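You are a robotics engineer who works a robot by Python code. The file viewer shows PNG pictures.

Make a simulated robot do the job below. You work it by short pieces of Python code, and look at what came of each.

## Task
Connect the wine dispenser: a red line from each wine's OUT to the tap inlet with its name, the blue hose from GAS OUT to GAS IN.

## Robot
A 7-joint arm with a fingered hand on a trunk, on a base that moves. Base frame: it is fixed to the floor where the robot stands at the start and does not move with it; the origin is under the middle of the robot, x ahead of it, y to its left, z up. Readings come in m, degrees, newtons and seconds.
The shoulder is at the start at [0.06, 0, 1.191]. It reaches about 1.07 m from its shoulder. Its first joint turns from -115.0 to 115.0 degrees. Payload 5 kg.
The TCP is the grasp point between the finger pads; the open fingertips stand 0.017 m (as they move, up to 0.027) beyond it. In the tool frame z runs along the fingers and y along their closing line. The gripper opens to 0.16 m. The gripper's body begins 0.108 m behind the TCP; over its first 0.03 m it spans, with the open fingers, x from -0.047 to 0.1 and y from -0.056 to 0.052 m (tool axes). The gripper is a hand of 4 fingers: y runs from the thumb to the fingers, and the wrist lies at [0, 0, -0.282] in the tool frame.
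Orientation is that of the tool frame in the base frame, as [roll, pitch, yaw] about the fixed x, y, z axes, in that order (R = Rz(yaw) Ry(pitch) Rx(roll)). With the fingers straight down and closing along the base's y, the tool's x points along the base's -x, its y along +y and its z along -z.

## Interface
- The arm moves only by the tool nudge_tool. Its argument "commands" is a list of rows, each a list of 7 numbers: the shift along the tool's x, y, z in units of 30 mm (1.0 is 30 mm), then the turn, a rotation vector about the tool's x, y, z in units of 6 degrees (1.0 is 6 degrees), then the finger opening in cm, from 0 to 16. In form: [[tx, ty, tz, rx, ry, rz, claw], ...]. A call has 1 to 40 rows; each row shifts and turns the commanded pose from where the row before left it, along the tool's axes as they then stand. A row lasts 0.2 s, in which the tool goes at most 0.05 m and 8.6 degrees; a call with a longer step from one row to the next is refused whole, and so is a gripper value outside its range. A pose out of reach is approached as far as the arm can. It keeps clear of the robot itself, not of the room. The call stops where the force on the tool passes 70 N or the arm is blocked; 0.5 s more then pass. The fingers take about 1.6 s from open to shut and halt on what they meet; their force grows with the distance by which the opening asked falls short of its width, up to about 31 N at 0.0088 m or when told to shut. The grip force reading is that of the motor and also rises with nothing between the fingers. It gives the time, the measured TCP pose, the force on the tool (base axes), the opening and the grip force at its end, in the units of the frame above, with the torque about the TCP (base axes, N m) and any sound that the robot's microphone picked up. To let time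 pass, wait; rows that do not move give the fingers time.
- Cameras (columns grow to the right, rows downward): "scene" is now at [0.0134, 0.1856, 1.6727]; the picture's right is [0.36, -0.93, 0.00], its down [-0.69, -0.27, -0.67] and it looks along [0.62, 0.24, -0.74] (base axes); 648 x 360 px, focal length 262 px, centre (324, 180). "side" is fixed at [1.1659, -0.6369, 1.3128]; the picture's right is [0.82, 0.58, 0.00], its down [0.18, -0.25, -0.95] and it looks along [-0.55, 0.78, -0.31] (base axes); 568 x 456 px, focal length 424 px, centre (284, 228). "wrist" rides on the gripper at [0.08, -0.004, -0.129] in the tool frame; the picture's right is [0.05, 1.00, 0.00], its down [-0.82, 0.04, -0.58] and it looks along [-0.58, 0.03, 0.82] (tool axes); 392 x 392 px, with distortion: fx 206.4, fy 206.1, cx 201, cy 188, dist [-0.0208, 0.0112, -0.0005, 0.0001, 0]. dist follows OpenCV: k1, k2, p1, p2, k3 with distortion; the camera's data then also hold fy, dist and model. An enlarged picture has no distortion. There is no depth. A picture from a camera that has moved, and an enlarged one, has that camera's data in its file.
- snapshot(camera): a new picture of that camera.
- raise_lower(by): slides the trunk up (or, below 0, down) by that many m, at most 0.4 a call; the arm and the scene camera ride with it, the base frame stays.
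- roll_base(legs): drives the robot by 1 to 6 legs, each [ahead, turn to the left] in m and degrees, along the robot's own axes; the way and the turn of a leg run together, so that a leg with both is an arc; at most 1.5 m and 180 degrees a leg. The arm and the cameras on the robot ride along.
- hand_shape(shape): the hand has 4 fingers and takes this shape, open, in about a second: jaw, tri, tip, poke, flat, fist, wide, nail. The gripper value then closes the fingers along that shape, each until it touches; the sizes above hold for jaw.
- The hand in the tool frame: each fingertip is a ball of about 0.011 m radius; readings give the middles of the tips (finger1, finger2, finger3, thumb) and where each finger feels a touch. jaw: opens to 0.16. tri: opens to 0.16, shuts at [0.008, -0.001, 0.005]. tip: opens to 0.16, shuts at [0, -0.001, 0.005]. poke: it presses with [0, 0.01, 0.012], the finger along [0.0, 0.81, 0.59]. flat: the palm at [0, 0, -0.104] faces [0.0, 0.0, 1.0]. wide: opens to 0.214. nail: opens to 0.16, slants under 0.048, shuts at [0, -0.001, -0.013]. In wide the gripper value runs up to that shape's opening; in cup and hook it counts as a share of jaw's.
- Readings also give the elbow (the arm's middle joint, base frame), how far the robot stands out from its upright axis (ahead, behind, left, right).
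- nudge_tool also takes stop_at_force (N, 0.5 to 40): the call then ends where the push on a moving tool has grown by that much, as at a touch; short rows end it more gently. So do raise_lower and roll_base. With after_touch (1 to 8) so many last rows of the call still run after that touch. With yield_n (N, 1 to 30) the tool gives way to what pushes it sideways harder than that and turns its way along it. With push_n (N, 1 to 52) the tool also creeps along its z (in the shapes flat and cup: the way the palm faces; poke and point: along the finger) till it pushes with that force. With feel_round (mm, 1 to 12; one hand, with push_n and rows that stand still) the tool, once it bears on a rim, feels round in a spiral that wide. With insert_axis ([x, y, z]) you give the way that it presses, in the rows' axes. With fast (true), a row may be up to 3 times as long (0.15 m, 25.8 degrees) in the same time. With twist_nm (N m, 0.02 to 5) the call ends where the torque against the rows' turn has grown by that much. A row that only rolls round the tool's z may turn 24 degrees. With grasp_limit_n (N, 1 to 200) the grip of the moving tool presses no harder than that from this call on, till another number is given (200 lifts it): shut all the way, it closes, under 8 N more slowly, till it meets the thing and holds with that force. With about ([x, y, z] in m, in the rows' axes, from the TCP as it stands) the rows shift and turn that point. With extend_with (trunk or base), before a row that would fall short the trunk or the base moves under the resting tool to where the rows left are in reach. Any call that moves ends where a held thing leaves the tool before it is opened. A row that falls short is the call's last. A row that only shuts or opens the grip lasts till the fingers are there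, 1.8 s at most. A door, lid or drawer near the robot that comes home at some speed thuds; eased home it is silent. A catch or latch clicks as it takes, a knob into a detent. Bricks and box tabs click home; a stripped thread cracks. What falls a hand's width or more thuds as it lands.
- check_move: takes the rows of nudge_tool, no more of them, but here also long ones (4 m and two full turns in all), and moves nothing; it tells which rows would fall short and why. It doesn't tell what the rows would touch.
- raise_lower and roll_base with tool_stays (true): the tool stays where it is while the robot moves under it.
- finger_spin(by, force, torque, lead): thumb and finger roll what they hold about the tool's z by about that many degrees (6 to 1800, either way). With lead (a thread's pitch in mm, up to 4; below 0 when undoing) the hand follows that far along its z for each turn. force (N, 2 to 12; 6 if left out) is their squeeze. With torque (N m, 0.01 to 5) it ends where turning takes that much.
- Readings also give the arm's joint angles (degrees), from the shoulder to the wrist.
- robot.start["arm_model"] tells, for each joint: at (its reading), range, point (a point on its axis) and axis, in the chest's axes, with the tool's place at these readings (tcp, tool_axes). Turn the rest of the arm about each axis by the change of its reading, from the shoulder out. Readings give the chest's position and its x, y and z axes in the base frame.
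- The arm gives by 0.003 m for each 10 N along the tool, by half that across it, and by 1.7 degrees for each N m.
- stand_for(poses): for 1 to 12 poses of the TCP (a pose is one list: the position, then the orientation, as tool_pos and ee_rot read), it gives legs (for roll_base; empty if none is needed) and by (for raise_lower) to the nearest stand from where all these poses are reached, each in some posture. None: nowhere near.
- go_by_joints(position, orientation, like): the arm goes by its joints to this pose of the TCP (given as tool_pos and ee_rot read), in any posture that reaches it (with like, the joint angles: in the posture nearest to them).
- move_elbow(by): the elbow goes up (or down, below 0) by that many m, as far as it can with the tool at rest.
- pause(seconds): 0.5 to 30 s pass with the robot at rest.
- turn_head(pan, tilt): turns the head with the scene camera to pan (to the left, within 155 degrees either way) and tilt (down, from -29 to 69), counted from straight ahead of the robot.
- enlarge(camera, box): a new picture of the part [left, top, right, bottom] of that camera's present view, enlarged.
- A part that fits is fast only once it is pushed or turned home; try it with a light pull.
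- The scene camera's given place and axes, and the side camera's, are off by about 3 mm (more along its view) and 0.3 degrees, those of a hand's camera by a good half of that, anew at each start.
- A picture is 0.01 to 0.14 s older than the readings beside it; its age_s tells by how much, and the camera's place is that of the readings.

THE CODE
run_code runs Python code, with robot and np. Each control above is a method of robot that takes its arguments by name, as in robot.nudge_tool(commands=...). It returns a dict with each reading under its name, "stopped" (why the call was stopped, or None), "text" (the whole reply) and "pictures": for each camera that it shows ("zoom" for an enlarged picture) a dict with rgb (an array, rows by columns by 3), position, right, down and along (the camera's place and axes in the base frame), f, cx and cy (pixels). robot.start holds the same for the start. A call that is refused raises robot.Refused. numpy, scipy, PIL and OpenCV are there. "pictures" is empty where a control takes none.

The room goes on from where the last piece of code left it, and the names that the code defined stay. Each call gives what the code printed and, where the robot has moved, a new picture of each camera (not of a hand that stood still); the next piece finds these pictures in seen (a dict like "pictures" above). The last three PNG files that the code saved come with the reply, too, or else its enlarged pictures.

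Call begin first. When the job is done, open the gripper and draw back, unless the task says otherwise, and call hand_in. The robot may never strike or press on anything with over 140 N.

Request:
begin()

```text
The code runs in /workdir/runs/start0.
time_s: 0.0
tool_pos: [0.1636, 0.392, 1.3276]
ee_rot: [180.0, 0.1, 179.9]
ft_force: [0.8, 0.7, 0.1]
wrist_torque: [0.01, 0.0, 0.0]
opening: 0.1597
gripper_force: 0.0
shape: jaw
fingertips: [[0.0301, 0.0896, 0.0065], [-0.0008, 0.0905, 0.0075], [-0.0304, 0.0902, 0.0067], [-0.0001, -0.0927, 0.0039]]
joint angles: [-79.3, -4.2, -3.9, 95.6, -34.5, 107.4, -48.7]
elbow: [0.0648, 0.0138, 1.5778]
trunk travel left (down, up): [-0.8, 0.19]
robot x, y, heading: [-0.0012, -0.0006, 0.2]
stands out: [0.302, 0.302, 0.495, 0.345]
chest position: [0.0001, 0.0006, 1.1914]
chest axes: [[1.0, 0.0, 0.0], [0.0, 1.0, -0.0002], [0.0, 0.0002, 1.0]]
head pan, tilt: [21.4, 47.9]
at 0 s; pictures: scene, wrist, side
```

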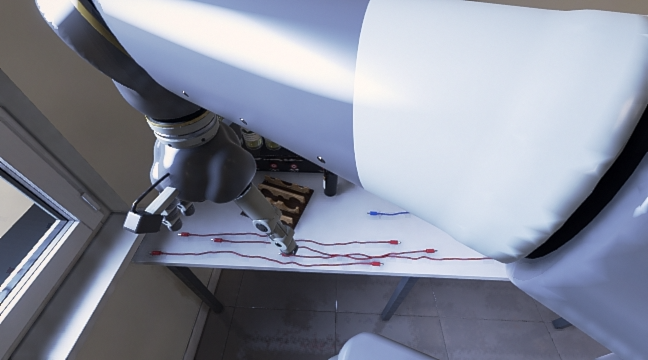

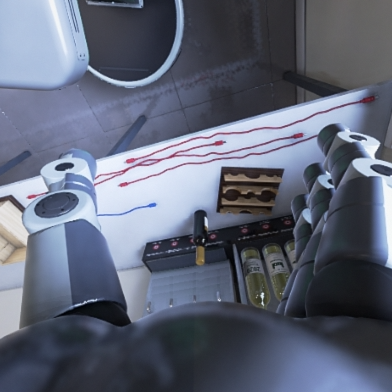

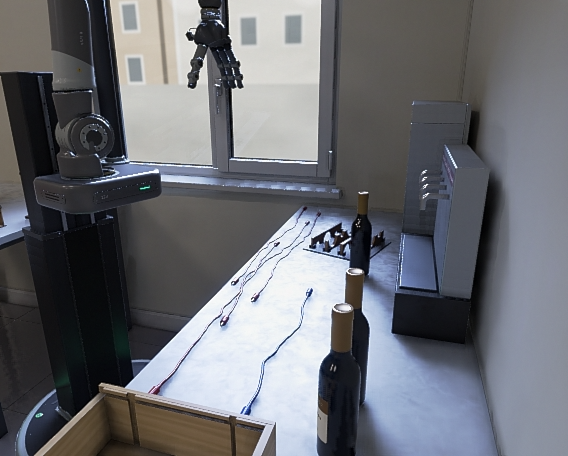

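```python
print(robot.start.keys())
for k,v in robot.start.items():
    if k not in('pictures',): print(k, v)
for c,p in robot.start['pictures'].items():
    print(c,{k:v for k,v in p.items() if k!='rgb'})
r=robot.enlarge(camera='wrist',box=[130,150,330,350])
r=robot.enlarge(camera='side',box=[280,80,520,360])
r=robot.enlarge(camera='scene',box=[120,100,480,300])
```

```text
dict_keys(['stopped', 'text', 'time_s', 'tool_pos', 'ee_rot', 'ft_force', 'wrist_torque', 'opening', 'gripper_force', 'shape', 'fingertips', 'joint angles', 'elbow', 'trunk travel left (down, up)', 'robot x, y, heading', 'stands out', 'chest position', 'chest axes', 'head pan, tilt', 'pictures', 'arm_model'])
stopped None
text time_s: 0.0
tool_pos: [0.1636, 0.392, 1.3276]
ee_rot: [180.0, 0.1, 179.9]
ft_force: [0.8, 0.7, 0.1]
wrist_torque: [0.01, 0.0, 0.0]
opening: 0.1597
gripper_force: 0.0
shape: jaw
fingertips: [[0.0301, 0.0896, 0.0065], [-0.0008, 0.0905, 0.0075], [-0.0304, 0.0902, 0.0067], [-0.0001, -0.0927, 0.0039]]
joint angles: [-79.3, -4.2, -3.9, 95.6, -34.5, 107.4, -48.7]
elbow: [0.0648, 0.0138, 1.5778]
trunk travel left (down, up): [-0.8, 0.19]
robot x, y, heading: [-0.0012, -0.0006, 0.2]
stands out: [0.302, 0.302, 0.495, 0.345]
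chest position: [0.0001, 0.0006, 1.1914]
chest axes: [[1.0, 0.0, 0.0], [0.0, 1.0, -0.0002], [0.0, 0.0002, 1.0]]
head pan, tilt: [21.4, 47.9]
time_s 0.0
tool_pos [0.1636, 0.392, 1.3276]
ee_rot [180.0, 0.1, 179.9]
ft_force [0.8, 0.7, 0.1]
wrist_torque [0.01, 0.0, 0.0]
opening 0.1597
gripper_force 0.0
shape jaw
fingertips [[0.0301, 0.0896, 0.0065], [-0.0008, 0.0905, 0.0075], [-0.0304, 0.0902, 0.0067], [-0.0001, -0.0927, 0.0039]]
joint angles [-79.3, -4.2, -3.9, 95.6, -34.5, 107.4, -48.7]
elbow [0.0648, 0.0138, 1.5778]
trunk travel left (down, up) [-0.8, 0.19]
robot x, y, heading [-0.0012, -0.0006, 0.2]
stands out [0.302, 0.302, 0.495, 0.345]
chest position [0.0001, 0.0006, 1.1914]
chest axes [[1.0, 0.0, 0.0], [0.0, 1.0, -0.0002], [0.0, 0.0002, 1.0]]
head pan, tilt [21.4, 47.9]
arm_model {'at': [-79.34, -4.16, -3.86, 95.64, -34.5, 107.38, -48.72], 'range': [[-112.0, 112.0], [-18.0, 155.0], [-147.0, 147.0], [2.0, 147.0], [-164.0, 164.0], [-164.0, 164.0], [-172.0, 172.0]], 'point': [[0.06, -0.0002, -0.0999], [0.06, -0.0002, 0.0001], [0.0584, -0.0085, 0.1158], [0.0647, 0.0103, 0.3888], [0.0966, 0.133, 0.4251], [0.1636, 0.3917, 0.4182], [0.1636, 0.3918, 0.3482]], 'axis': [[0.0, 0.0002, -1.0], [-0.9827, 0.185, 0.0], [-0.0134, -0.0715, 0.9974], [-0.9681, 0.2506, 0.0049], [0.2504, 0.9678, -0.0258], [-0.5711, 0.6513, -0.4996], [-0.0004, 0.0005, -1.0]], 'slides': [False, False, False, False, False, False, False], 'tcp': [0.1635, 0.3919, 0.1364], 'tool_axes': [[-1.0, 0.0004, 0.0004], [0.0004, 1.0, 0.0005], [-0.0004, 0.0005, -1.0]]}
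scene {'position': array([0.0134, 0.1856, 1.6727]), 'right': array([ 3.646e-01, -9.312e-01,  1.000e-04]), 'down': array([-0.6912, -0.2708, -0.67  ]), 'along': array([ 0.6239,  0.2442, -0.7424]), 'f': 262.3, 'cx': 324.0, 'cy': 180.0, 'age_s': 0.063}
wrist {'position': array([0.0845, 0.3878, 1.4556]), 'right': array([-4.910e-02,  9.988e-01,  6.000e-04]), 'down': array([0.8162, 0.0398, 0.5765]), 'along': array([ 0.5757,  0.0287, -0.8172]), 'f': 206.4, 'cx': 201.0, 'cy': 188.0, 'fy': 206.1, 'dist': array([-0.0208,  0.0112, -0.0005,  0.0001,  0.    ]), 'model': 'radial', 'age_s': 0.083}
side {'position': array([ 1.1659, -0.6369,  1.3128]), 'right': array([0.8169, 0.5768, 0.    ]), 'down': array([ 0.1798, -0.2546, -0.9502]), 'along': array([-0.5481,  0.7762, -0.3116]), 'f': 424.0, 'cx': 284.0, 'cy': 228.0, 'age_s': 0.096}
at 0 s; pictures: 002_zoom.png, 003_zoom.png, 004_zoom.png
```

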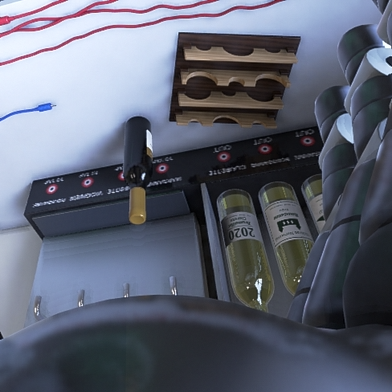

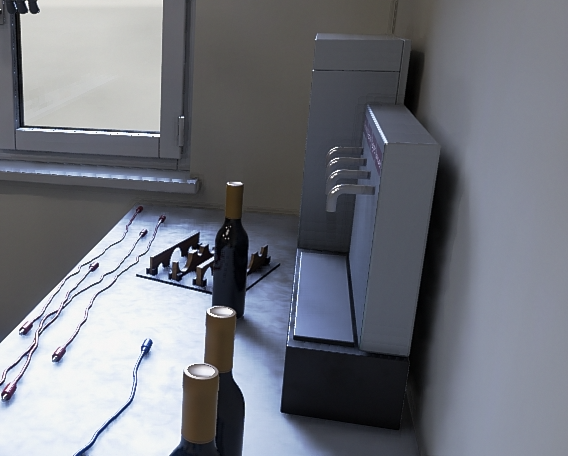

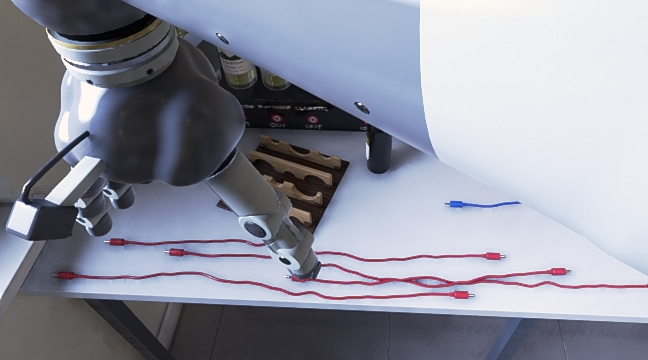

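```python
import cv2
from scipy.spatial.transform import Rotation as Rot
from PIL import Image, ImageDraw
np.set_printoptions(precision=4,suppress=True,linewidth=150)
def ray(p,u,v):
    if 'dist' in p and p.get('dist') is not None:
        K=np.array([[p['f'],0,p['cx']],[0,p.get('fy',p['f']),p['cy']],[0,0,1]])
        x,y=cv2.undistortPoints(np.array([[[u,v]]],float),K,np.array(p['dist'],float))[0,0]
    else:
        x=(u-p['cx'])/p['f'];y=(v-p['cy'])/p.get('fy',p['f'])
    d=np.array(p['along'])+x*np.array(p['right'])+y*np.array(p['down'])
    return np.array(p['position']),d/np.linalg.norm(d)
def proj(p,X):
    d=np.array(X)-np.array(p['position'])
    x,y,z=d@p['right'],d@p['down'],d@p['along']
    x/=z;y/=z
    if 'dist' in p and p.get('dist') is not None:
        k1,k2,p1,p2,k3=p['dist'];r2=x*x+y*y
        s=1+k1*r2+k2*r2*r2+k3*r2**3
        x,y=x*s+2*p1*x*y+p2*(r2+2*x*x),y*s+p1*(r2+2*y*y)+2*p2*x*y
    return np.array([p['cx']+p['f']*x,p['cy']+p.get('fy',p['f'])*y])
def tri(*obs):
    A=np.zeros((3,3));b=np.zeros(3);rs=[]
    for p,u,v in obs:
        o,d=ray(p,u,v);M=np.eye(3)-np.outer(d,d);A+=M;b+=M@o;rs.append((o,M))
    X=np.linalg.solve(A,b)
    return X,[round(float(np.linalg.norm(M@(X-o))),4) for o,M in rs]
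def onz(p,u,v,z):
    o,d=ray(p,u,v);return o+d*(z-o[2])/d[2]
def onplane(p,u,v,P0,n):
    o,d=ray(p,u,v);return o+d*((np.array(P0)-o)@n)/(d@n)
S=robot.start['pictures']
print('blue',tri((S['scene'],373,213),(S['wrist'],152,205),(S['side'],310,291)))
print('red far',tri((S['scene'],156,253),(S['wrist'],368,99),(S['side'],304,208)))
print('red',tri((S['scene'],393,242),(S['wrist'],123,185),(S['side'],255,298)))
print('bottle top',tri((S['wrist'],200,263),(S['side'],363,193)))
```

```text
blue (array([0.6409, 0.2198, 0.8098]), [0.0048, 0.0075, 0.0028])
red far (array([0.1951, 0.8899, 0.8129]), [0.0033, 0.0039, 0.0007])
red (array([0.5443, 0.1173, 0.8069]), [0.007, 0.0052, 0.0023])
bottle top (array([0.6868, 0.4151, 1.0398]), [0.0022, 0.0022])
at 0 s; pictures: none, as the robot has not moved
```

```python
for n,(u,v) in dict(edgeL=(134,262),edgeM=(340,272),edgeR=(505,278),bottle=(330,193),rackA=(240,213),rackB=(296,228),rackC=(313,188),plinthR=(323,172)).items():
    print(n,onz(S['scene'],u,v,0.80))
for n,(u,v) in dict(crateA=(102,385),crateB=(275,424),b1=(343,308),b2=(355,272),plinthFR=(392,333),plinthBR=(466,343),tablecorner=(303,204),back=(400,210),wall=(497,450),front=(130,385)).items():
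    print(n,onz(S['side'],u,v,0.80), onz(S['side'],u,v,1.04))
```

```text
edgeL [0.1452 0.9503 0.8   ]
edgeM [0.3739 0.2681 0.8   ]
edgeR [ 0.5561 -0.2536  0.8   ]
bottle [0.6862 0.4213 0.8   ]
rackA [0.4569 0.7222 0.8   ]
rackB [0.476  0.4823 0.8   ]
rackC [0.6855 0.5002 0.8   ]
plinthR [0.7914 0.4951 0.8   ]
crateA [ 0.5227 -0.3012  0.8   ] [ 0.8237 -0.4583  1.04  ]
crateB [ 0.8365 -0.1955  0.8   ] [ 0.9907 -0.4021  1.04  ]
b1 [0.7475 0.2076 0.8   ] [ 0.9433 -0.1876  1.04  ]
b2 [0.675  0.4211 0.8   ] [ 0.9048 -0.074   1.04  ]
plinthFR [0.8888 0.1695 0.8   ] [ 1.0185 -0.2079  1.04  ]
plinthBR [1.032  0.2231 0.8   ] [ 1.0947 -0.1794  1.04  ]
tablecorner [0.1283 0.9871 0.8   ] [0.6139 0.227  1.04  ]
back [0.5378 1.1492 0.8   ] [0.8318 0.3133 1.04  ]
wall [ 1.1383 -0.0458  0.8   ] [ 1.1512 -0.3224  1.04  ]
front [ 0.5644 -0.2717  0.8   ] [ 0.8459 -0.4426  1.04  ]
at 0 s; pictures: none, as the robot has not moved
```

```python
ST={'r':robot.start,'grip':16.0}
def upd(r):
    if 'tool_pos' in r: ST['r']=r
    return r
def pose():
    r=ST['r'];return np.array(r['tool_pos'],float),Rot.from_euler('xyz',r['ee_rot'],degrees=True).as_matrix()
def brief(r=None):
    r=r or ST['r']
    print({k:r.get(k) for k in ['stopped','tool_pos','ee_rot','ft_force','wrist_torque','opening','gripper_force','joint angles','elbow']})
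def rows_between(p0,R0,p1,R1,g,step=0.03,astep=6.0,nmin=1):
    rv=Rot.from_matrix(R0.T@R1).as_rotvec()
    n=int(max(nmin,np.ceil(np.linalg.norm(p1-p0)/step),np.ceil(np.degrees(np.linalg.norm(rv))/astep)))
    rows=[];R=R0.copy();dR=Rot.from_rotvec(rv/n).as_matrix()
    for i in range(n):
        t=R.T@((p1-p0)/n)/0.03
        rows.append([*map(float,t),*map(float,np.degrees(rv/n)/6),float(g)])
        R=R@dR
    return rows
def move(p1,R1=None,g=None,step=0.03,astep=6.0,quiet=False,**kw):
    p0,R0=pose()
    if R1 is None:R1=R0
    if g is None:g=ST['grip']
    ST['grip']=g
    rows=rows_between(p0,R0,np.array(p1,float),R1,g,step,astep)
    for i in range(0,len(rows),40):
        r=upd(robot.nudge_tool(commands=rows[i:i+40],**kw))
        if r['stopped']:break
    p,R=pose()
    if not quiet or r['stopped']:
        print('err mm',np.round((p-p1)*1000,1),'deg',round(np.degrees(np.linalg.norm(Rot.from_matrix(R.T@R1).as_rotvec())),2));brief(r)
    return r
def check(p1,R1=None):
    p0,R0=pose()
    if R1 is None:R1=R0
    rows=rows_between(p0,R0,np.array(p1,float),R1,ST['grip'],0.05,8)
    r=robot.check_move(commands=rows[:40]);print(r['text']);return r
def Rz(a):return Rot.from_euler('z',a,degrees=True).as_matrix()
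def Ry(a):return Rot.from_euler('y',a,degrees=True).as_matrix()
def Rx(a):return Rot.from_euler('x',a,degrees=True).as_matrix()
RD=np.diag([-1.,1,-1])
def Rt(yaw,tilt=0):
    # fingers down, leaning so that they point toward 'yaw' by tilt; camera behind/below
    return Rz(yaw)@Ry(-tilt)@RD
print(Rt(0,30))
check([0.42,0.0,1.33],Rt(0))
r=move([0.42,0.0,1.33],Rt(0))
```

```text
[[-0.866  0.     0.5  ]
 [ 0.     1.     0.   ]
 [-0.5    0.    -0.866]]
would fall short: row 5, 6, 7 (row 5: joint 2 at its end (1 is at the shoulder); short by 0.043 m and 0.0 degrees; another posture of the arm reaches the last pose; with extend_with the robot looks for a place from which the rows are in reach)
fingertips at the last pose, as now bent (base frame): [[0.39, 0.09, 1.322], [0.42, 0.09, 1.322], [0.45, 0.09, 1.322], [0.421, -0.092, 1.325]]
err mm [-154.3  235.5   -1.4] deg 0.14
{'stopped': None, 'tool_pos': [0.2657, 0.2355, 1.3286], 'ee_rot': [180.0, 0.1, 179.9], 'ft_force': [-0.1, -0.6, -0.7], 'wrist_torque': [0.03, 0.0, -0.01], 'opening': 0.1597, 'gripper_force': 0.0, 'joint angles': [-45.2, -17.9, 2.5, 108.0, -34.4, 109.3, -77.6], 'elbow': [0.0009, -0.0565, 1.5704]}
at 3 s; pictures: scene, wrist, side
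```

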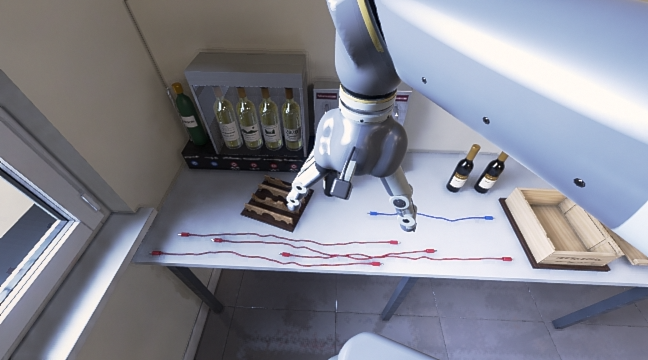

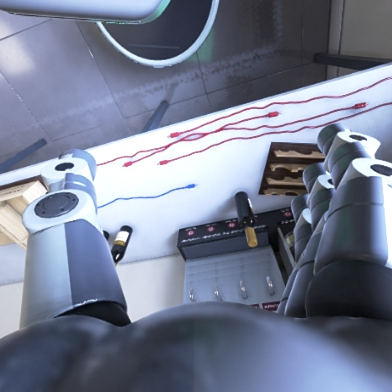

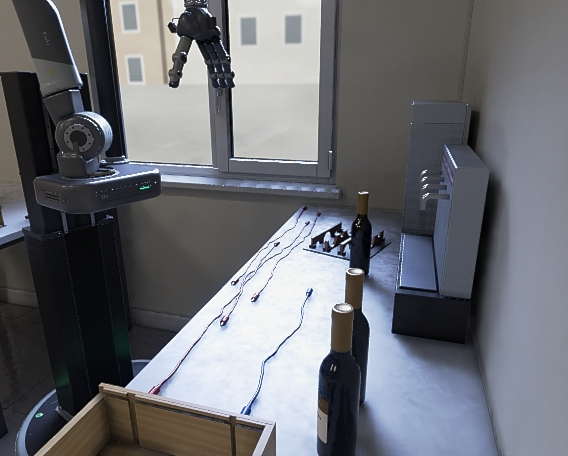

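```python
S1=dict(seen)
z1=robot.enlarge(camera='scene',box=[170,120,320,200])['pictures']['zoom']
z2=robot.enlarge(camera='wrist',box=[170,190,310,330])['pictures']['zoom']
z3=robot.enlarge(camera='scene',box=[140,170,530,300])['pictures']['zoom']
print({k:v for k,v in z1.items() if k!='rgb'},z1['rgb'].shape)
```

```text
{'position': array([0.0136, 0.1852, 1.6733]), 'right': array([ 0.3646, -0.9312, -0.0001]), 'down': array([-0.6913, -0.2706, -0.67  ]), 'along': array([ 0.6238,  0.2443, -0.7424]), 'f': 1133.1, 'cx': 665.3, 'cy': 266.4, 'age_s': 0.085} (360, 648, 3)
at 3 s; pictures: 008_zoom.png, 009_zoom.png, 010_zoom.png
```

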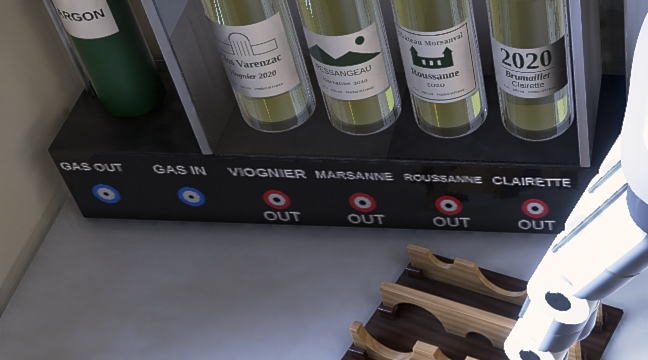

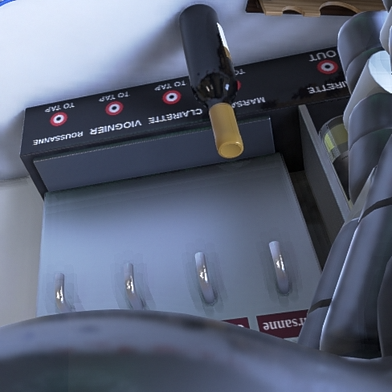

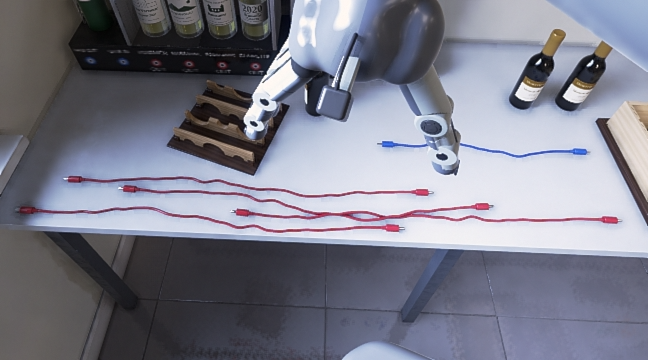

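```python
check([0.50,0.15,1.30],Rt(0))
r=move([0.50,0.15,1.30],Rt(0))
r=move([0.52,-0.2,1.30],Rt(0))
```

```text
every row is in reach
fingertips at the last pose, as now bent (base frame): [[0.472, 0.241, 1.291], [0.502, 0.241, 1.291], [0.532, 0.241, 1.291], [0.503, 0.059, 1.293]]
err mm [ 0.6 -0.1 -2.9] deg 0.41
{'stopped': None, 'tool_pos': [0.5006, 0.1499, 1.2971], 'ee_rot': [180.0, -0.4, 179.9], 'ft_force': [-0.4, 0.1, 0.1], 'wrist_torque': [-0.01, -0.02, 0.01], 'opening': 0.1597, 'gripper_force': 0.0, 'joint angles': [-32.0, 5.1, -14.6, 90.0, -30.8, 103.2, -104.9], 'elbow': [0.1253, 0.0313, 1.5716]}
err mm [ 2.9 -1.5  1.1] deg 0.33
{'stopped': None, 'tool_pos': [0.5229, -0.2015, 1.3011], 'ee_rot': [-179.9, -0.1, -179.7], 'ft_force': [-0.2, 0.3, -0.1], 'wrist_torque': [-0.02, -0.03, -0.01], 'opening': 0.1597, 'gripper_force': 0.1, 'joint angles': [-2.6, 12.0, -31.5, 82.5, -27.4, 105.8, -152.3], 'elbow': [0.1744, -0.0156, 1.5629]}
at 8 s; pictures: scene, wrist, side
```

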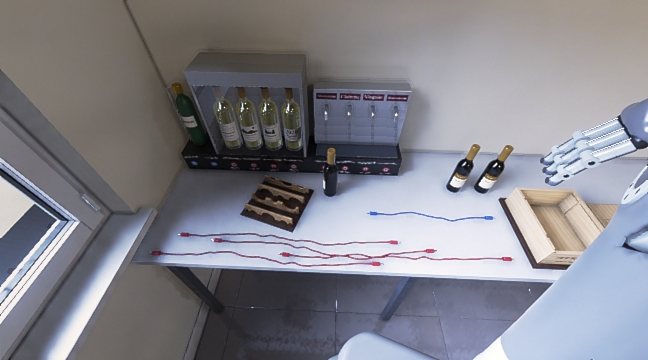

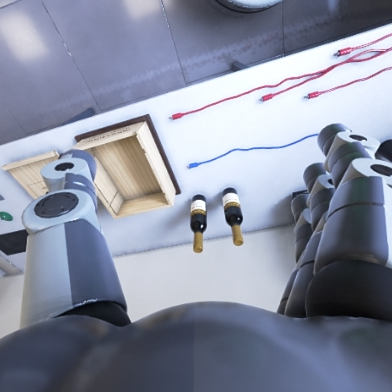

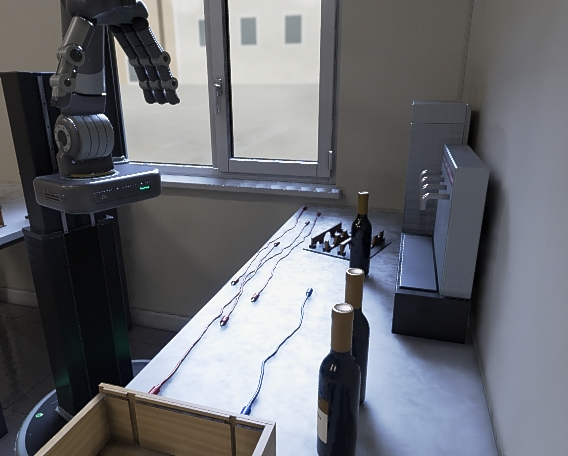

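```python
import os
SZ={'scene':(648,360),'side':(568,456),'wrist':(392,392)}
def zoom(cam,box):
    return robot.enlarge(camera=cam,box=[float(b) for b in box])['pictures']['zoom']
def mosaic(cam,l,t,nx,ny,s=4,name=None):
    W,H=SZ[cam];w,h=W/s,H/s
    img=np.zeros((H*ny,W*nx,3),np.uint8);p0=None
    for j in range(ny):
        for i in range(nx):
            z=zoom(cam,[l+i*w,t+j*h,l+(i+1)*w,t+(j+1)*h])
            if p0 is None:p0=dict(z)
            img[j*H:(j+1)*H,i*W:(i+1)*W]=z['rgb']
    p0['rgb']=img
    if name:Image.fromarray(img).save(name)
    return p0
M0=mosaic('scene',120,120,3,2,4,'m0.png')
print({k:v for k,v in M0.items() if k!='rgb'})
M0s=mosaic('side',130,170,3,2,4,'m0s.png')
print({k:v for k,v in M0s.items() if k!='rgb'})
```

```text
{'position': array([0.0136, 0.1855, 1.6733]), 'right': array([ 0.3646, -0.9312,  0.0001]), 'down': array([-0.6913, -0.2707, -0.6699]), 'along': array([ 0.6238,  0.2442, -0.7424]), 'f': 1049.2, 'cx': 816.0, 'cy': 240.0, 'age_s': 0.061}
{'position': array([ 1.1659, -0.6369,  1.3128]), 'right': array([0.8169, 0.5768, 0.    ]), 'down': array([ 0.1798, -0.2546, -0.9502]), 'along': array([-0.5481,  0.7762, -0.3116]), 'f': 1696.1, 'cx': 616.0, 'cy': 232.0, 'age_s': 0.094}
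at 8 s; pictures: m0.png, m0s.png
```

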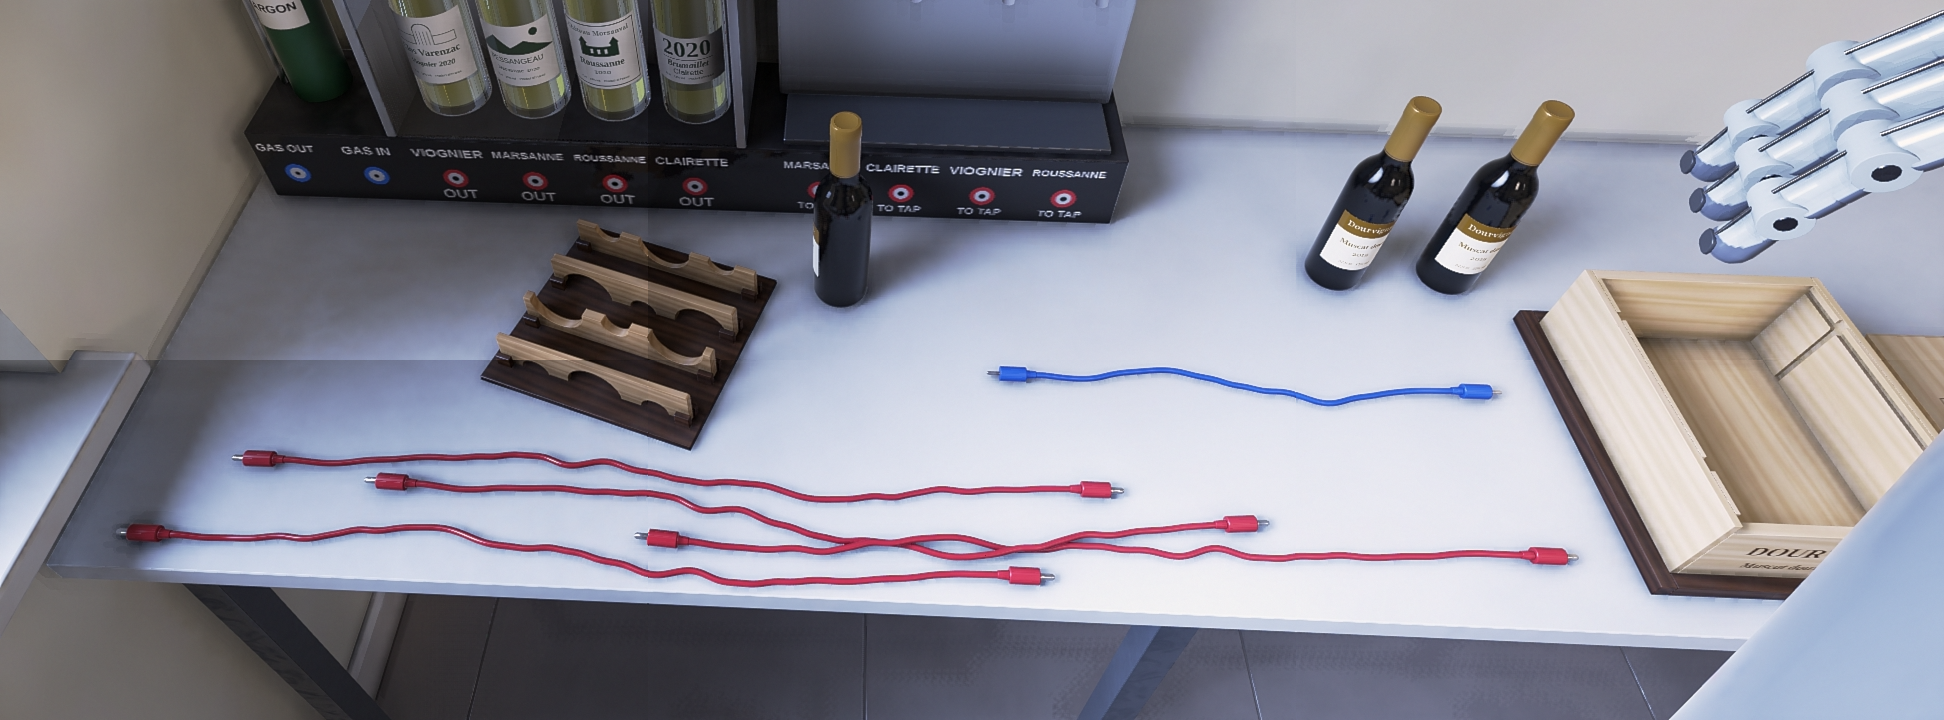

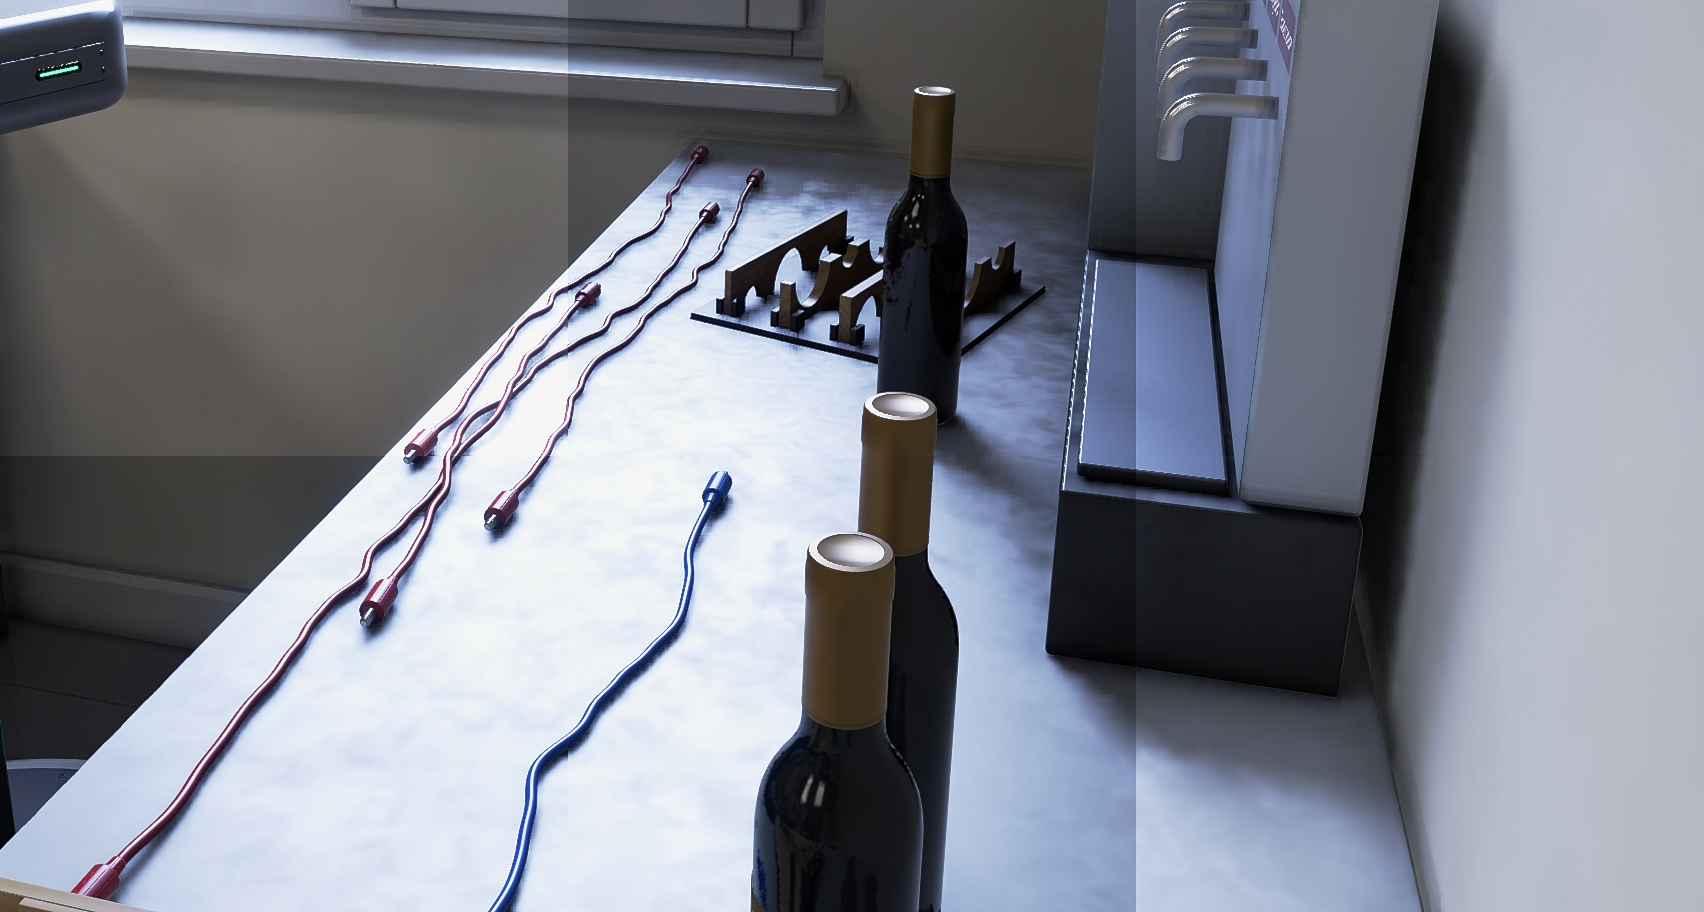

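```python
pairs=dict(blueL=((1012,373),(716,488)),A_R=((1097,489),(500,508)),B_R=((1240,523),(378,598)),D_R=((1025,575),(421,443)),C_L=((663,538),(588,294)),B_L=((391,481),(709,212)),A_L=((260,458),(756,177)),D_L=((145,533),(701,153)),
 plinthFRb=((1111,222),(1046,652)),plinthFRt=((1128,160),(1061,492)),bottletop=((846,119),(934,92)),b2top=((1424,104),(900,405)),b3top=((1555,108),(850,550)),rackFR=((691,445),(692,314)),rackBR=((777,280),(1045,286)))
P={}
for k,(a,b) in pairs.items():
    X,e=tri((M0,*a),(M0s,*b));P[k]=X;print(k,X,e)
for k,uv in dict(plinthFLb=(277,195),plinthFRb=(1111,222),edgeL=(50,565),edgeR=(1740,640),rackFL=(482,378),rackFR=(691,448),rackBR=(777,283),).items():
    print(k,onz(M0,*uv,0.80))
```

```text
blueL [0.6426 0.2214 0.8089] [0.0025, 0.0025]
A_R [0.5458 0.1171 0.8093] [0.0026, 0.0026]
B_R [ 0.5586 -0.009   0.809 ] [0.0034, 0.0034]
D_R [0.4415 0.1589 0.81  ] [0.0021, 0.0021]
C_L [0.3594 0.4653 0.8096] [0.0011, 0.0011]
B_L [0.3187 0.7236 0.8095] [0.0009, 0.0009]
A_L [0.2947 0.8529 0.8099] [0.0001, 0.0001]
D_L [0.1977 0.8959 0.8104] [0.001, 0.001]
plinthFRb [0.89   0.1686 0.8026] [0.0026, 0.0026]
plinthFRt [0.8893 0.1708 0.8993] [0.0024, 0.0024]
bottletop [0.6887 0.4203 1.0421] [0.0018, 0.0018]
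b2top [ 0.9035 -0.0668  1.04  ] [0.0025, 0.0025]
b3top [ 0.9418 -0.1797  1.0388] [0.0035, 0.0035]
rackFR [0.454  0.484  0.8067] [0.0018, 0.0018]
rackBR [0.7031 0.5118 0.8414] [0.0517, 0.0517]
plinthFLb [0.584  1.0838 0.8   ]
plinthFRb [0.8956 0.17   0.8   ]
edgeL [0.1455 0.9579 0.8   ]
edgeR [ 0.61   -0.4089  0.8   ]
rackFL [0.4519 0.7165 0.8   ]
rackFR [0.4559 0.4863 0.8   ]
rackBR [0.6737 0.4892 0.8   ]
at 8 s; pictures: none, as the robot has not moved
```

```python
TH=18.8
RT=Rz(TH)
def T(X):return RT.T@np.array(X,float)
def B(u,v=None,z=None):
    X=np.array(u,float) if v is None else np.array([u,v,z],float)
    return RT@X
for k,X in P.items():print(k,T(X))
U=RT[:,0];V=RT[:,1]
UF=0.900
jp=dict(GO=(298,172),GI=(377,175),VO=(456,177),MO=(535,180),RO=(614,183),CO=(694,186),MT=(820,190),CT=(901,193),VT=(982,196),RT=(1063,198))
J={}
for k,uv in jp.items():
    J[k]=T(onplane(M0,*uv,B(UF,0,0),U));print(k,J[k])
for k,uv in dict(plinthFLb=(277,195),plinthFRb=(1111,222),edgeL=(50,565),edgeR=(1740,640),rackFL=(482,378),rackFR=(691,448),rackBR=(777,283),rackBL=(583,237),bottle=(842,288),crate=(1514,316),crate2=(1650,595),wall=(260,180),wall2=(160,350),wallb=(1300,130)).items():
    print(k,T(onz(M0,*uv,0.801)))
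PL=dict(bL=(1012,373),bR=(1476,391),AL=(260,458),AR=(1097,489),BL=(391,481),BR=(1240,523),CL=(663,538),CR=(1548,556),DL=(145,533),DR=(1025,575))
for k,uv in PL.items():print(k,T(onz(M0,*uv,0.809)))
print([T(onz(M0,*uv,0.809)) for uv in [(1075,489),(1082,489),(1111,490),(1124,490),(1097,481),(1097,498)]])
Z1=mosaic('scene',300,240,1,1,6,'a.png')
Z2=mosaic('side',205,270,1,1,6,'b.png')
```

```text
blueL [0.6797 0.0025 0.8089]
A_R [ 0.5544 -0.065   0.8093]
B_R [ 0.5259 -0.1885  0.809 ]
D_R [0.4691 0.0082 0.81  ]
C_L [0.4901 0.3247 0.8096]
B_L [0.5349 0.5823 0.8095]
A_L [0.5538 0.7124 0.8099]
D_L [0.4759 0.7844 0.8104]
plinthFRb [ 0.8969 -0.1272  0.8026]
plinthFRt [ 0.8969 -0.125   0.8993]
bottletop [0.7874 0.1759 1.0421]
b2top [ 0.8337 -0.3544  1.04  ]
b3top [ 0.8336 -0.4736  1.0388]
rackFR [0.5857 0.3119 0.8067]
rackBR [0.8305 0.2579 0.8414]
GO [0.9    0.7968 0.8412]
GI [0.9    0.7062 0.8405]
VO [0.9    0.6154 0.8413]
MO [0.9    0.5256 0.8406]
RO [0.9    0.436  0.8398]
CO [0.9    0.3456 0.8391]
MT [0.9    0.204  0.8392]
CT [0.9    0.1135 0.8386]
VT [0.9    0.0233 0.838 ]
RT [ 0.9    -0.0663  0.8389]
plinthFLb [0.9012 0.8371 0.801 ]
plinthFRb [ 0.9017 -0.1274  0.801 ]
edgeL [0.446  0.8591 0.801 ]
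edgeR [ 0.4452 -0.5828  0.801 ]
rackFL [0.658  0.5323 0.801 ]
rackFR [0.5878 0.3133 0.801 ]
rackBR [0.7946 0.2459 0.801 ]
rackBL [0.8517 0.4682 0.801 ]
bottle [0.7908 0.1756 0.801 ]
crate [ 0.7846 -0.5313  0.801 ]
crate2 [ 0.4814 -0.5267  0.801 ]
wall [0.9247 0.8668 0.801 ]
wall2 [0.6773 0.8702 0.801 ]
wallb [ 1.0691 -0.3832  0.801 ]
bL [0.6824 0.0033 0.809 ]
bR [ 0.6815 -0.4503  0.809 ]
AL [0.5542 0.7129 0.809 ]
AR [ 0.5572 -0.0641  0.809 ]
BL [0.5361 0.5831 0.809 ]
BR [ 0.529 -0.187  0.809]
CL [0.4915 0.3253 0.809 ]
CR [ 0.5096 -0.4485  0.809 ]
DL [0.4755 0.7846 0.809 ]
DR [0.4716 0.0089 0.809 ]
[array([ 0.5562, -0.044 ,  0.809 ]), array([ 0.5565, -0.0504,  0.809 ]), array([ 0.5567, -0.0767,  0.809 ]), array([ 0.5572, -0.0886,  0.809 ]), array([ 0.5654, -0.0651,  0.809 ]), array([ 0.548 , -0.0628,  0.809 ])]
at 8 s; pictures: a.png, b.png
```

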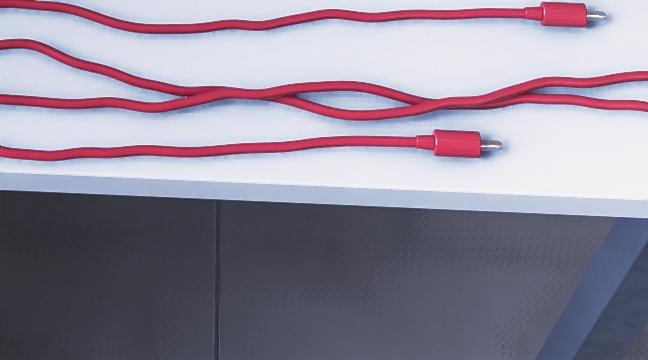

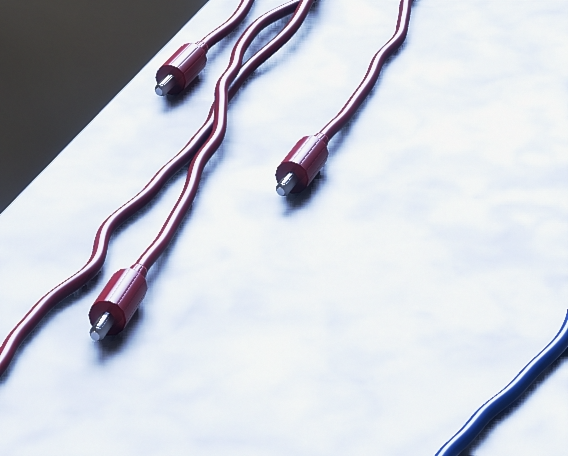

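```python
r=move([0.62,0.0,1.10],Rt(TH+15))
r=upd(robot.hand_shape(shape='tip'));print(r['text'])
def grip(g,n=1,**kw):
    ST['grip']=g
    r=upd(robot.nudge_tool(commands=[[0,0,0,0,0,0,g]]*n,**kw));return r
r=grip(3.0);print(r['text'])
def look(cam,X,s=4,name=None,nx=1,ny=1):
    p=robot.snapshot(camera=cam)['pictures'][cam]
    u,v=proj(p,X);W,H=SZ[cam];w,h=W/s*nx,H/s*ny
    l=min(max(u-w/2,0),W-w);t=min(max(v-h/2,0),H-h)
    return mosaic(cam,l,t,nx,ny,s,name)
p,R=pose()
look('side',p+[0,0,0.07],3,'a.png');look('scene',p+[0,0,0.07],2,'b.png');
```

```text
err mm [-2.4  2.8 -0.5] deg 0.22
{'stopped': None, 'tool_pos': [0.6176, 0.0028, 1.0995], 'ee_rot': [-180.0, -0.2, -146.3], 'ft_force': [-0.3, -0.2, -0.7], 'wrist_torque': [0.0, -0.01, 0.01], 'opening': 0.1597, 'gripper_force': 0.1, 'joint angles': [-16.6, 25.1, -21.0, 93.9, -11.1, 74.2, -151.5], 'elbow': [0.2531, 0.0433, 1.5262]}
time_s: 11.3
tool_pos: [0.6172, 0.0016, 1.0981]
ee_rot: [-179.8, 0.0, -146.3]
ft_force: [0.7, -0.6, 0.1]
wrist_torque: [0.03, -0.02, -0.01]
opening: 0.1597
gripper_force: 0.1
shape: tip
fingertips: [[0.0303, 0.1236, -0.0137], [-0.0008, 0.0902, 0.0058], [-0.0294, 0.124, -0.014], [0.0, -0.0925, 0.0041]]
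joint angles: [-16.5, 24.9, -21.0, 94.1, -10.9, 73.9, -151.5]
elbow: [0.2522, 0.0419, 1.5279]
trunk travel left (down, up): [-0.8, 0.19]
robot x, y, heading: [-0.0012, -0.0006, 0.2]
stands out: [0.689, 0.302, 0.345, 0.345]
chest position: [0.0002, 0.0007, 1.1913]
chest axes: [[1.0, 0.0, 0.0], [0.0, 1.0, 0.0], [0.0, 0.0, 1.0]]
head pan, tilt: [21.4, 47.9]
time_s: 14.4
tool_pos: [0.6172, 0.0016, 1.0981]
ee_rot: [-179.8, 0.0, -146.3]
ft_force: [-0.1, -0.1, 0.5]
mean force: [-0.12, -0.07, 0.05]
wrist_torque: [0.01, 0.0, -0.01]
opening: 0.0318
gripper_force: 0.0
shape: tip
fingertips: [[0.0297, 0.1208, -0.0111], [0.0006, 0.0261, 0.0063], [-0.0309, 0.1207, -0.0109], [-0.0003, -0.0284, 0.0035]]
joint angles: [-16.5, 24.9, -21.0, 94.1, -10.9, 73.9, -151.5]
elbow: [0.2522, 0.0419, 1.5279]
joints allow a turn about the tool's z of: [360.0, -30.0]
trunk travel left (down, up): [-0.8, 0.19]
robot x, y, heading: [-0.0012, -0.0006, 0.2]
stands out: [0.68, 0.302, 0.345, 0.345]
chest position: [0.0002, 0.0008, 1.1913]
chest axes: [[1.0, 0.0, -0.0001], [0.0, 1.0, -0.0001], [0.0001, 0.0001, 1.0]]
head pan, tilt: [21.4, 47.9]
at 14 s; pictures: scene, wrist, side, a.png, b.png
```

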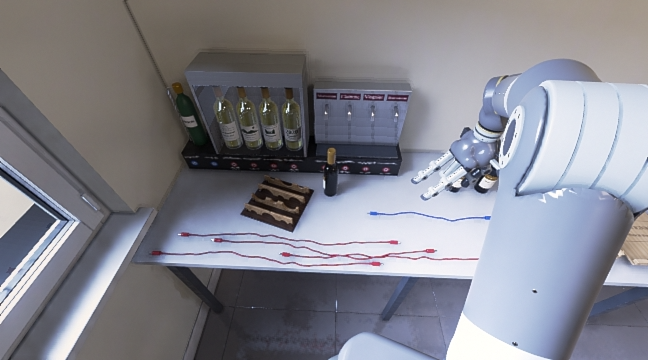

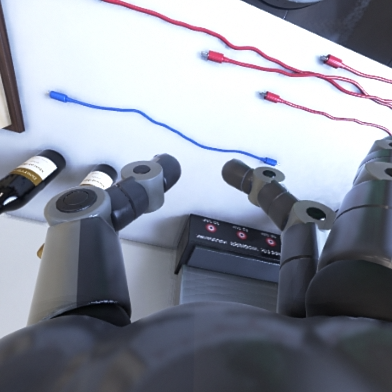

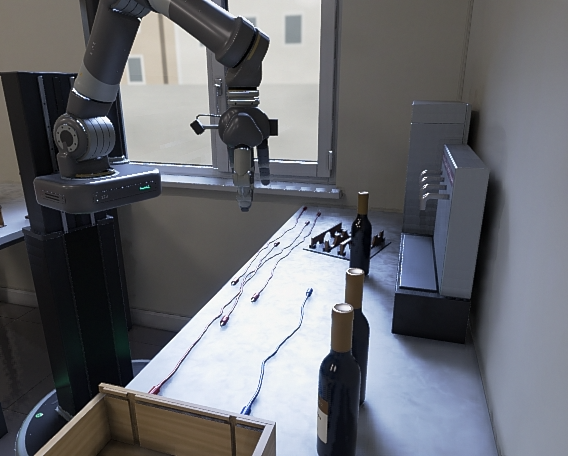

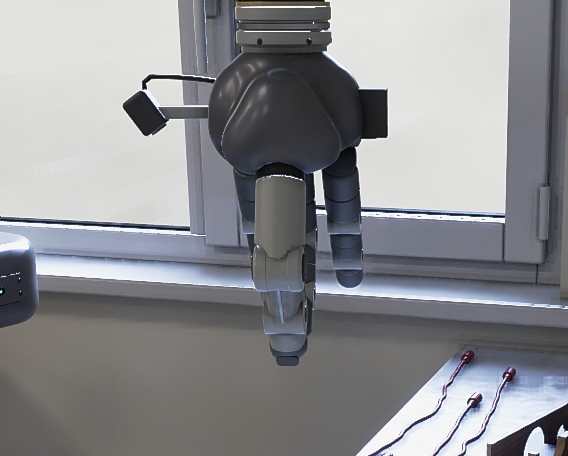

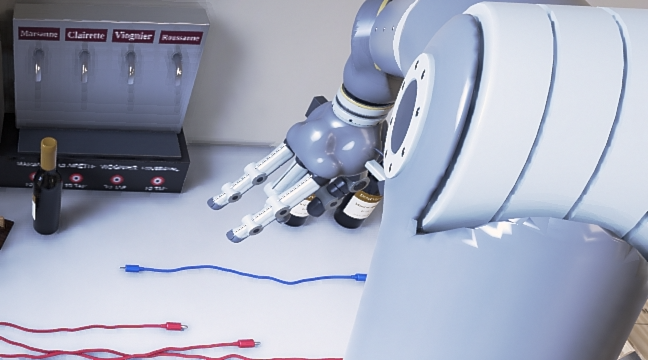

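```python
p,R=pose()
r=move([0.62,0.0,1.10],Rt(TH+105))
ims=[]
for sh in ['tip','nail','tri']:
    r=upd(robot.hand_shape(shape=sh))
    for g in [3.0,1.6,0.8]:
        r=grip(g);print(sh,g,r['opening'],r['fingertips'])
        if g==1.6:
            p,R=pose()
            a=look('side',p+[0,0,0.05],3.5)['rgb'];b=zoom('wrist',[100,90,300,290])['rgb']
            ims.append(np.vstack([a,np.pad(b,((0,0),(0,568-392),(0,0)))]))
Image.fromarray(np.hstack(ims)).save('a.png')
```

```text
err mm [2.1 0.1 0.3] deg 32.91
{'stopped': None, 'tool_pos': [0.6221, 0.0001, 1.1003], 'ee_rot': [-179.6, 0.4, -89.1], 'ft_force': [-0.1, 0.6, 0.4], 'wrist_torque': [0.01, -0.01, -0.02], 'opening': 0.0309, 'gripper_force': 0.1, 'joint angles': [50.9, 59.7, 88.1, 93.5, -92.4, 104.0, -172.4], 'elbow': [0.3063, -0.2349, 1.3849]}
tip 3.0 0.0265 [[0.0295, 0.1241, -0.0142], [-0.0003, 0.0231, 0.0058], [-0.0307, 0.1237, -0.0148], [0.0003, -0.0266, 0.004]]
tip 1.6 0.015 [[0.0297, 0.1217, -0.0136], [-0.0003, 0.0179, 0.0064], [-0.0302, 0.1235, -0.0121], [0.0006, -0.021, 0.0051]]
tip 0.8 0.007 [[0.0305, 0.1242, -0.0148], [0.0001, 0.0141, 0.0068], [-0.0298, 0.1221, -0.0118], [0.0007, -0.0165, 0.0048]]
nail 3.0 0.0317 [[0.0303, 0.1252, -0.0144], [-0.0005, 0.0252, -0.012], [-0.0291, 0.1248, -0.015], [-0.0005, -0.0291, -0.0145]]
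nail 1.6 0.0155 [[0.0298, 0.1219, -0.0117], [0.0008, 0.0174, -0.0124], [-0.0291, 0.1248, -0.015], [0.0007, -0.021, -0.0141]]
nail 0.8 0.0076 [[0.0301, 0.1217, -0.0122], [0.0, 0.0141, -0.0119], [-0.0291, 0.1248, -0.015], [-0.0006, -0.0172, -0.0139]]
tri 3.0 0.0302 [[0.0297, 0.0247, 0.0061], [-0.0003, 0.0256, 0.0068], [-0.0303, 0.1236, -0.014], [0.0007, -0.0288, 0.0037]]
tri 1.6 0.0166 [[0.0302, 0.0176, 0.0052], [0.0002, 0.018, 0.0058], [-0.0302, 0.1224, -0.0125], [-0.0009, -0.02, 0.0041]]
tri 0.8 0.008 [[0.0301, 0.0151, 0.006], [0.0002, 0.0137, 0.0061], [-0.0292, 0.1238, -0.0138], [-0.0006, -0.0149, 0.0044]]
at 36 s; pictures: scene, wrist, side, a.png
```

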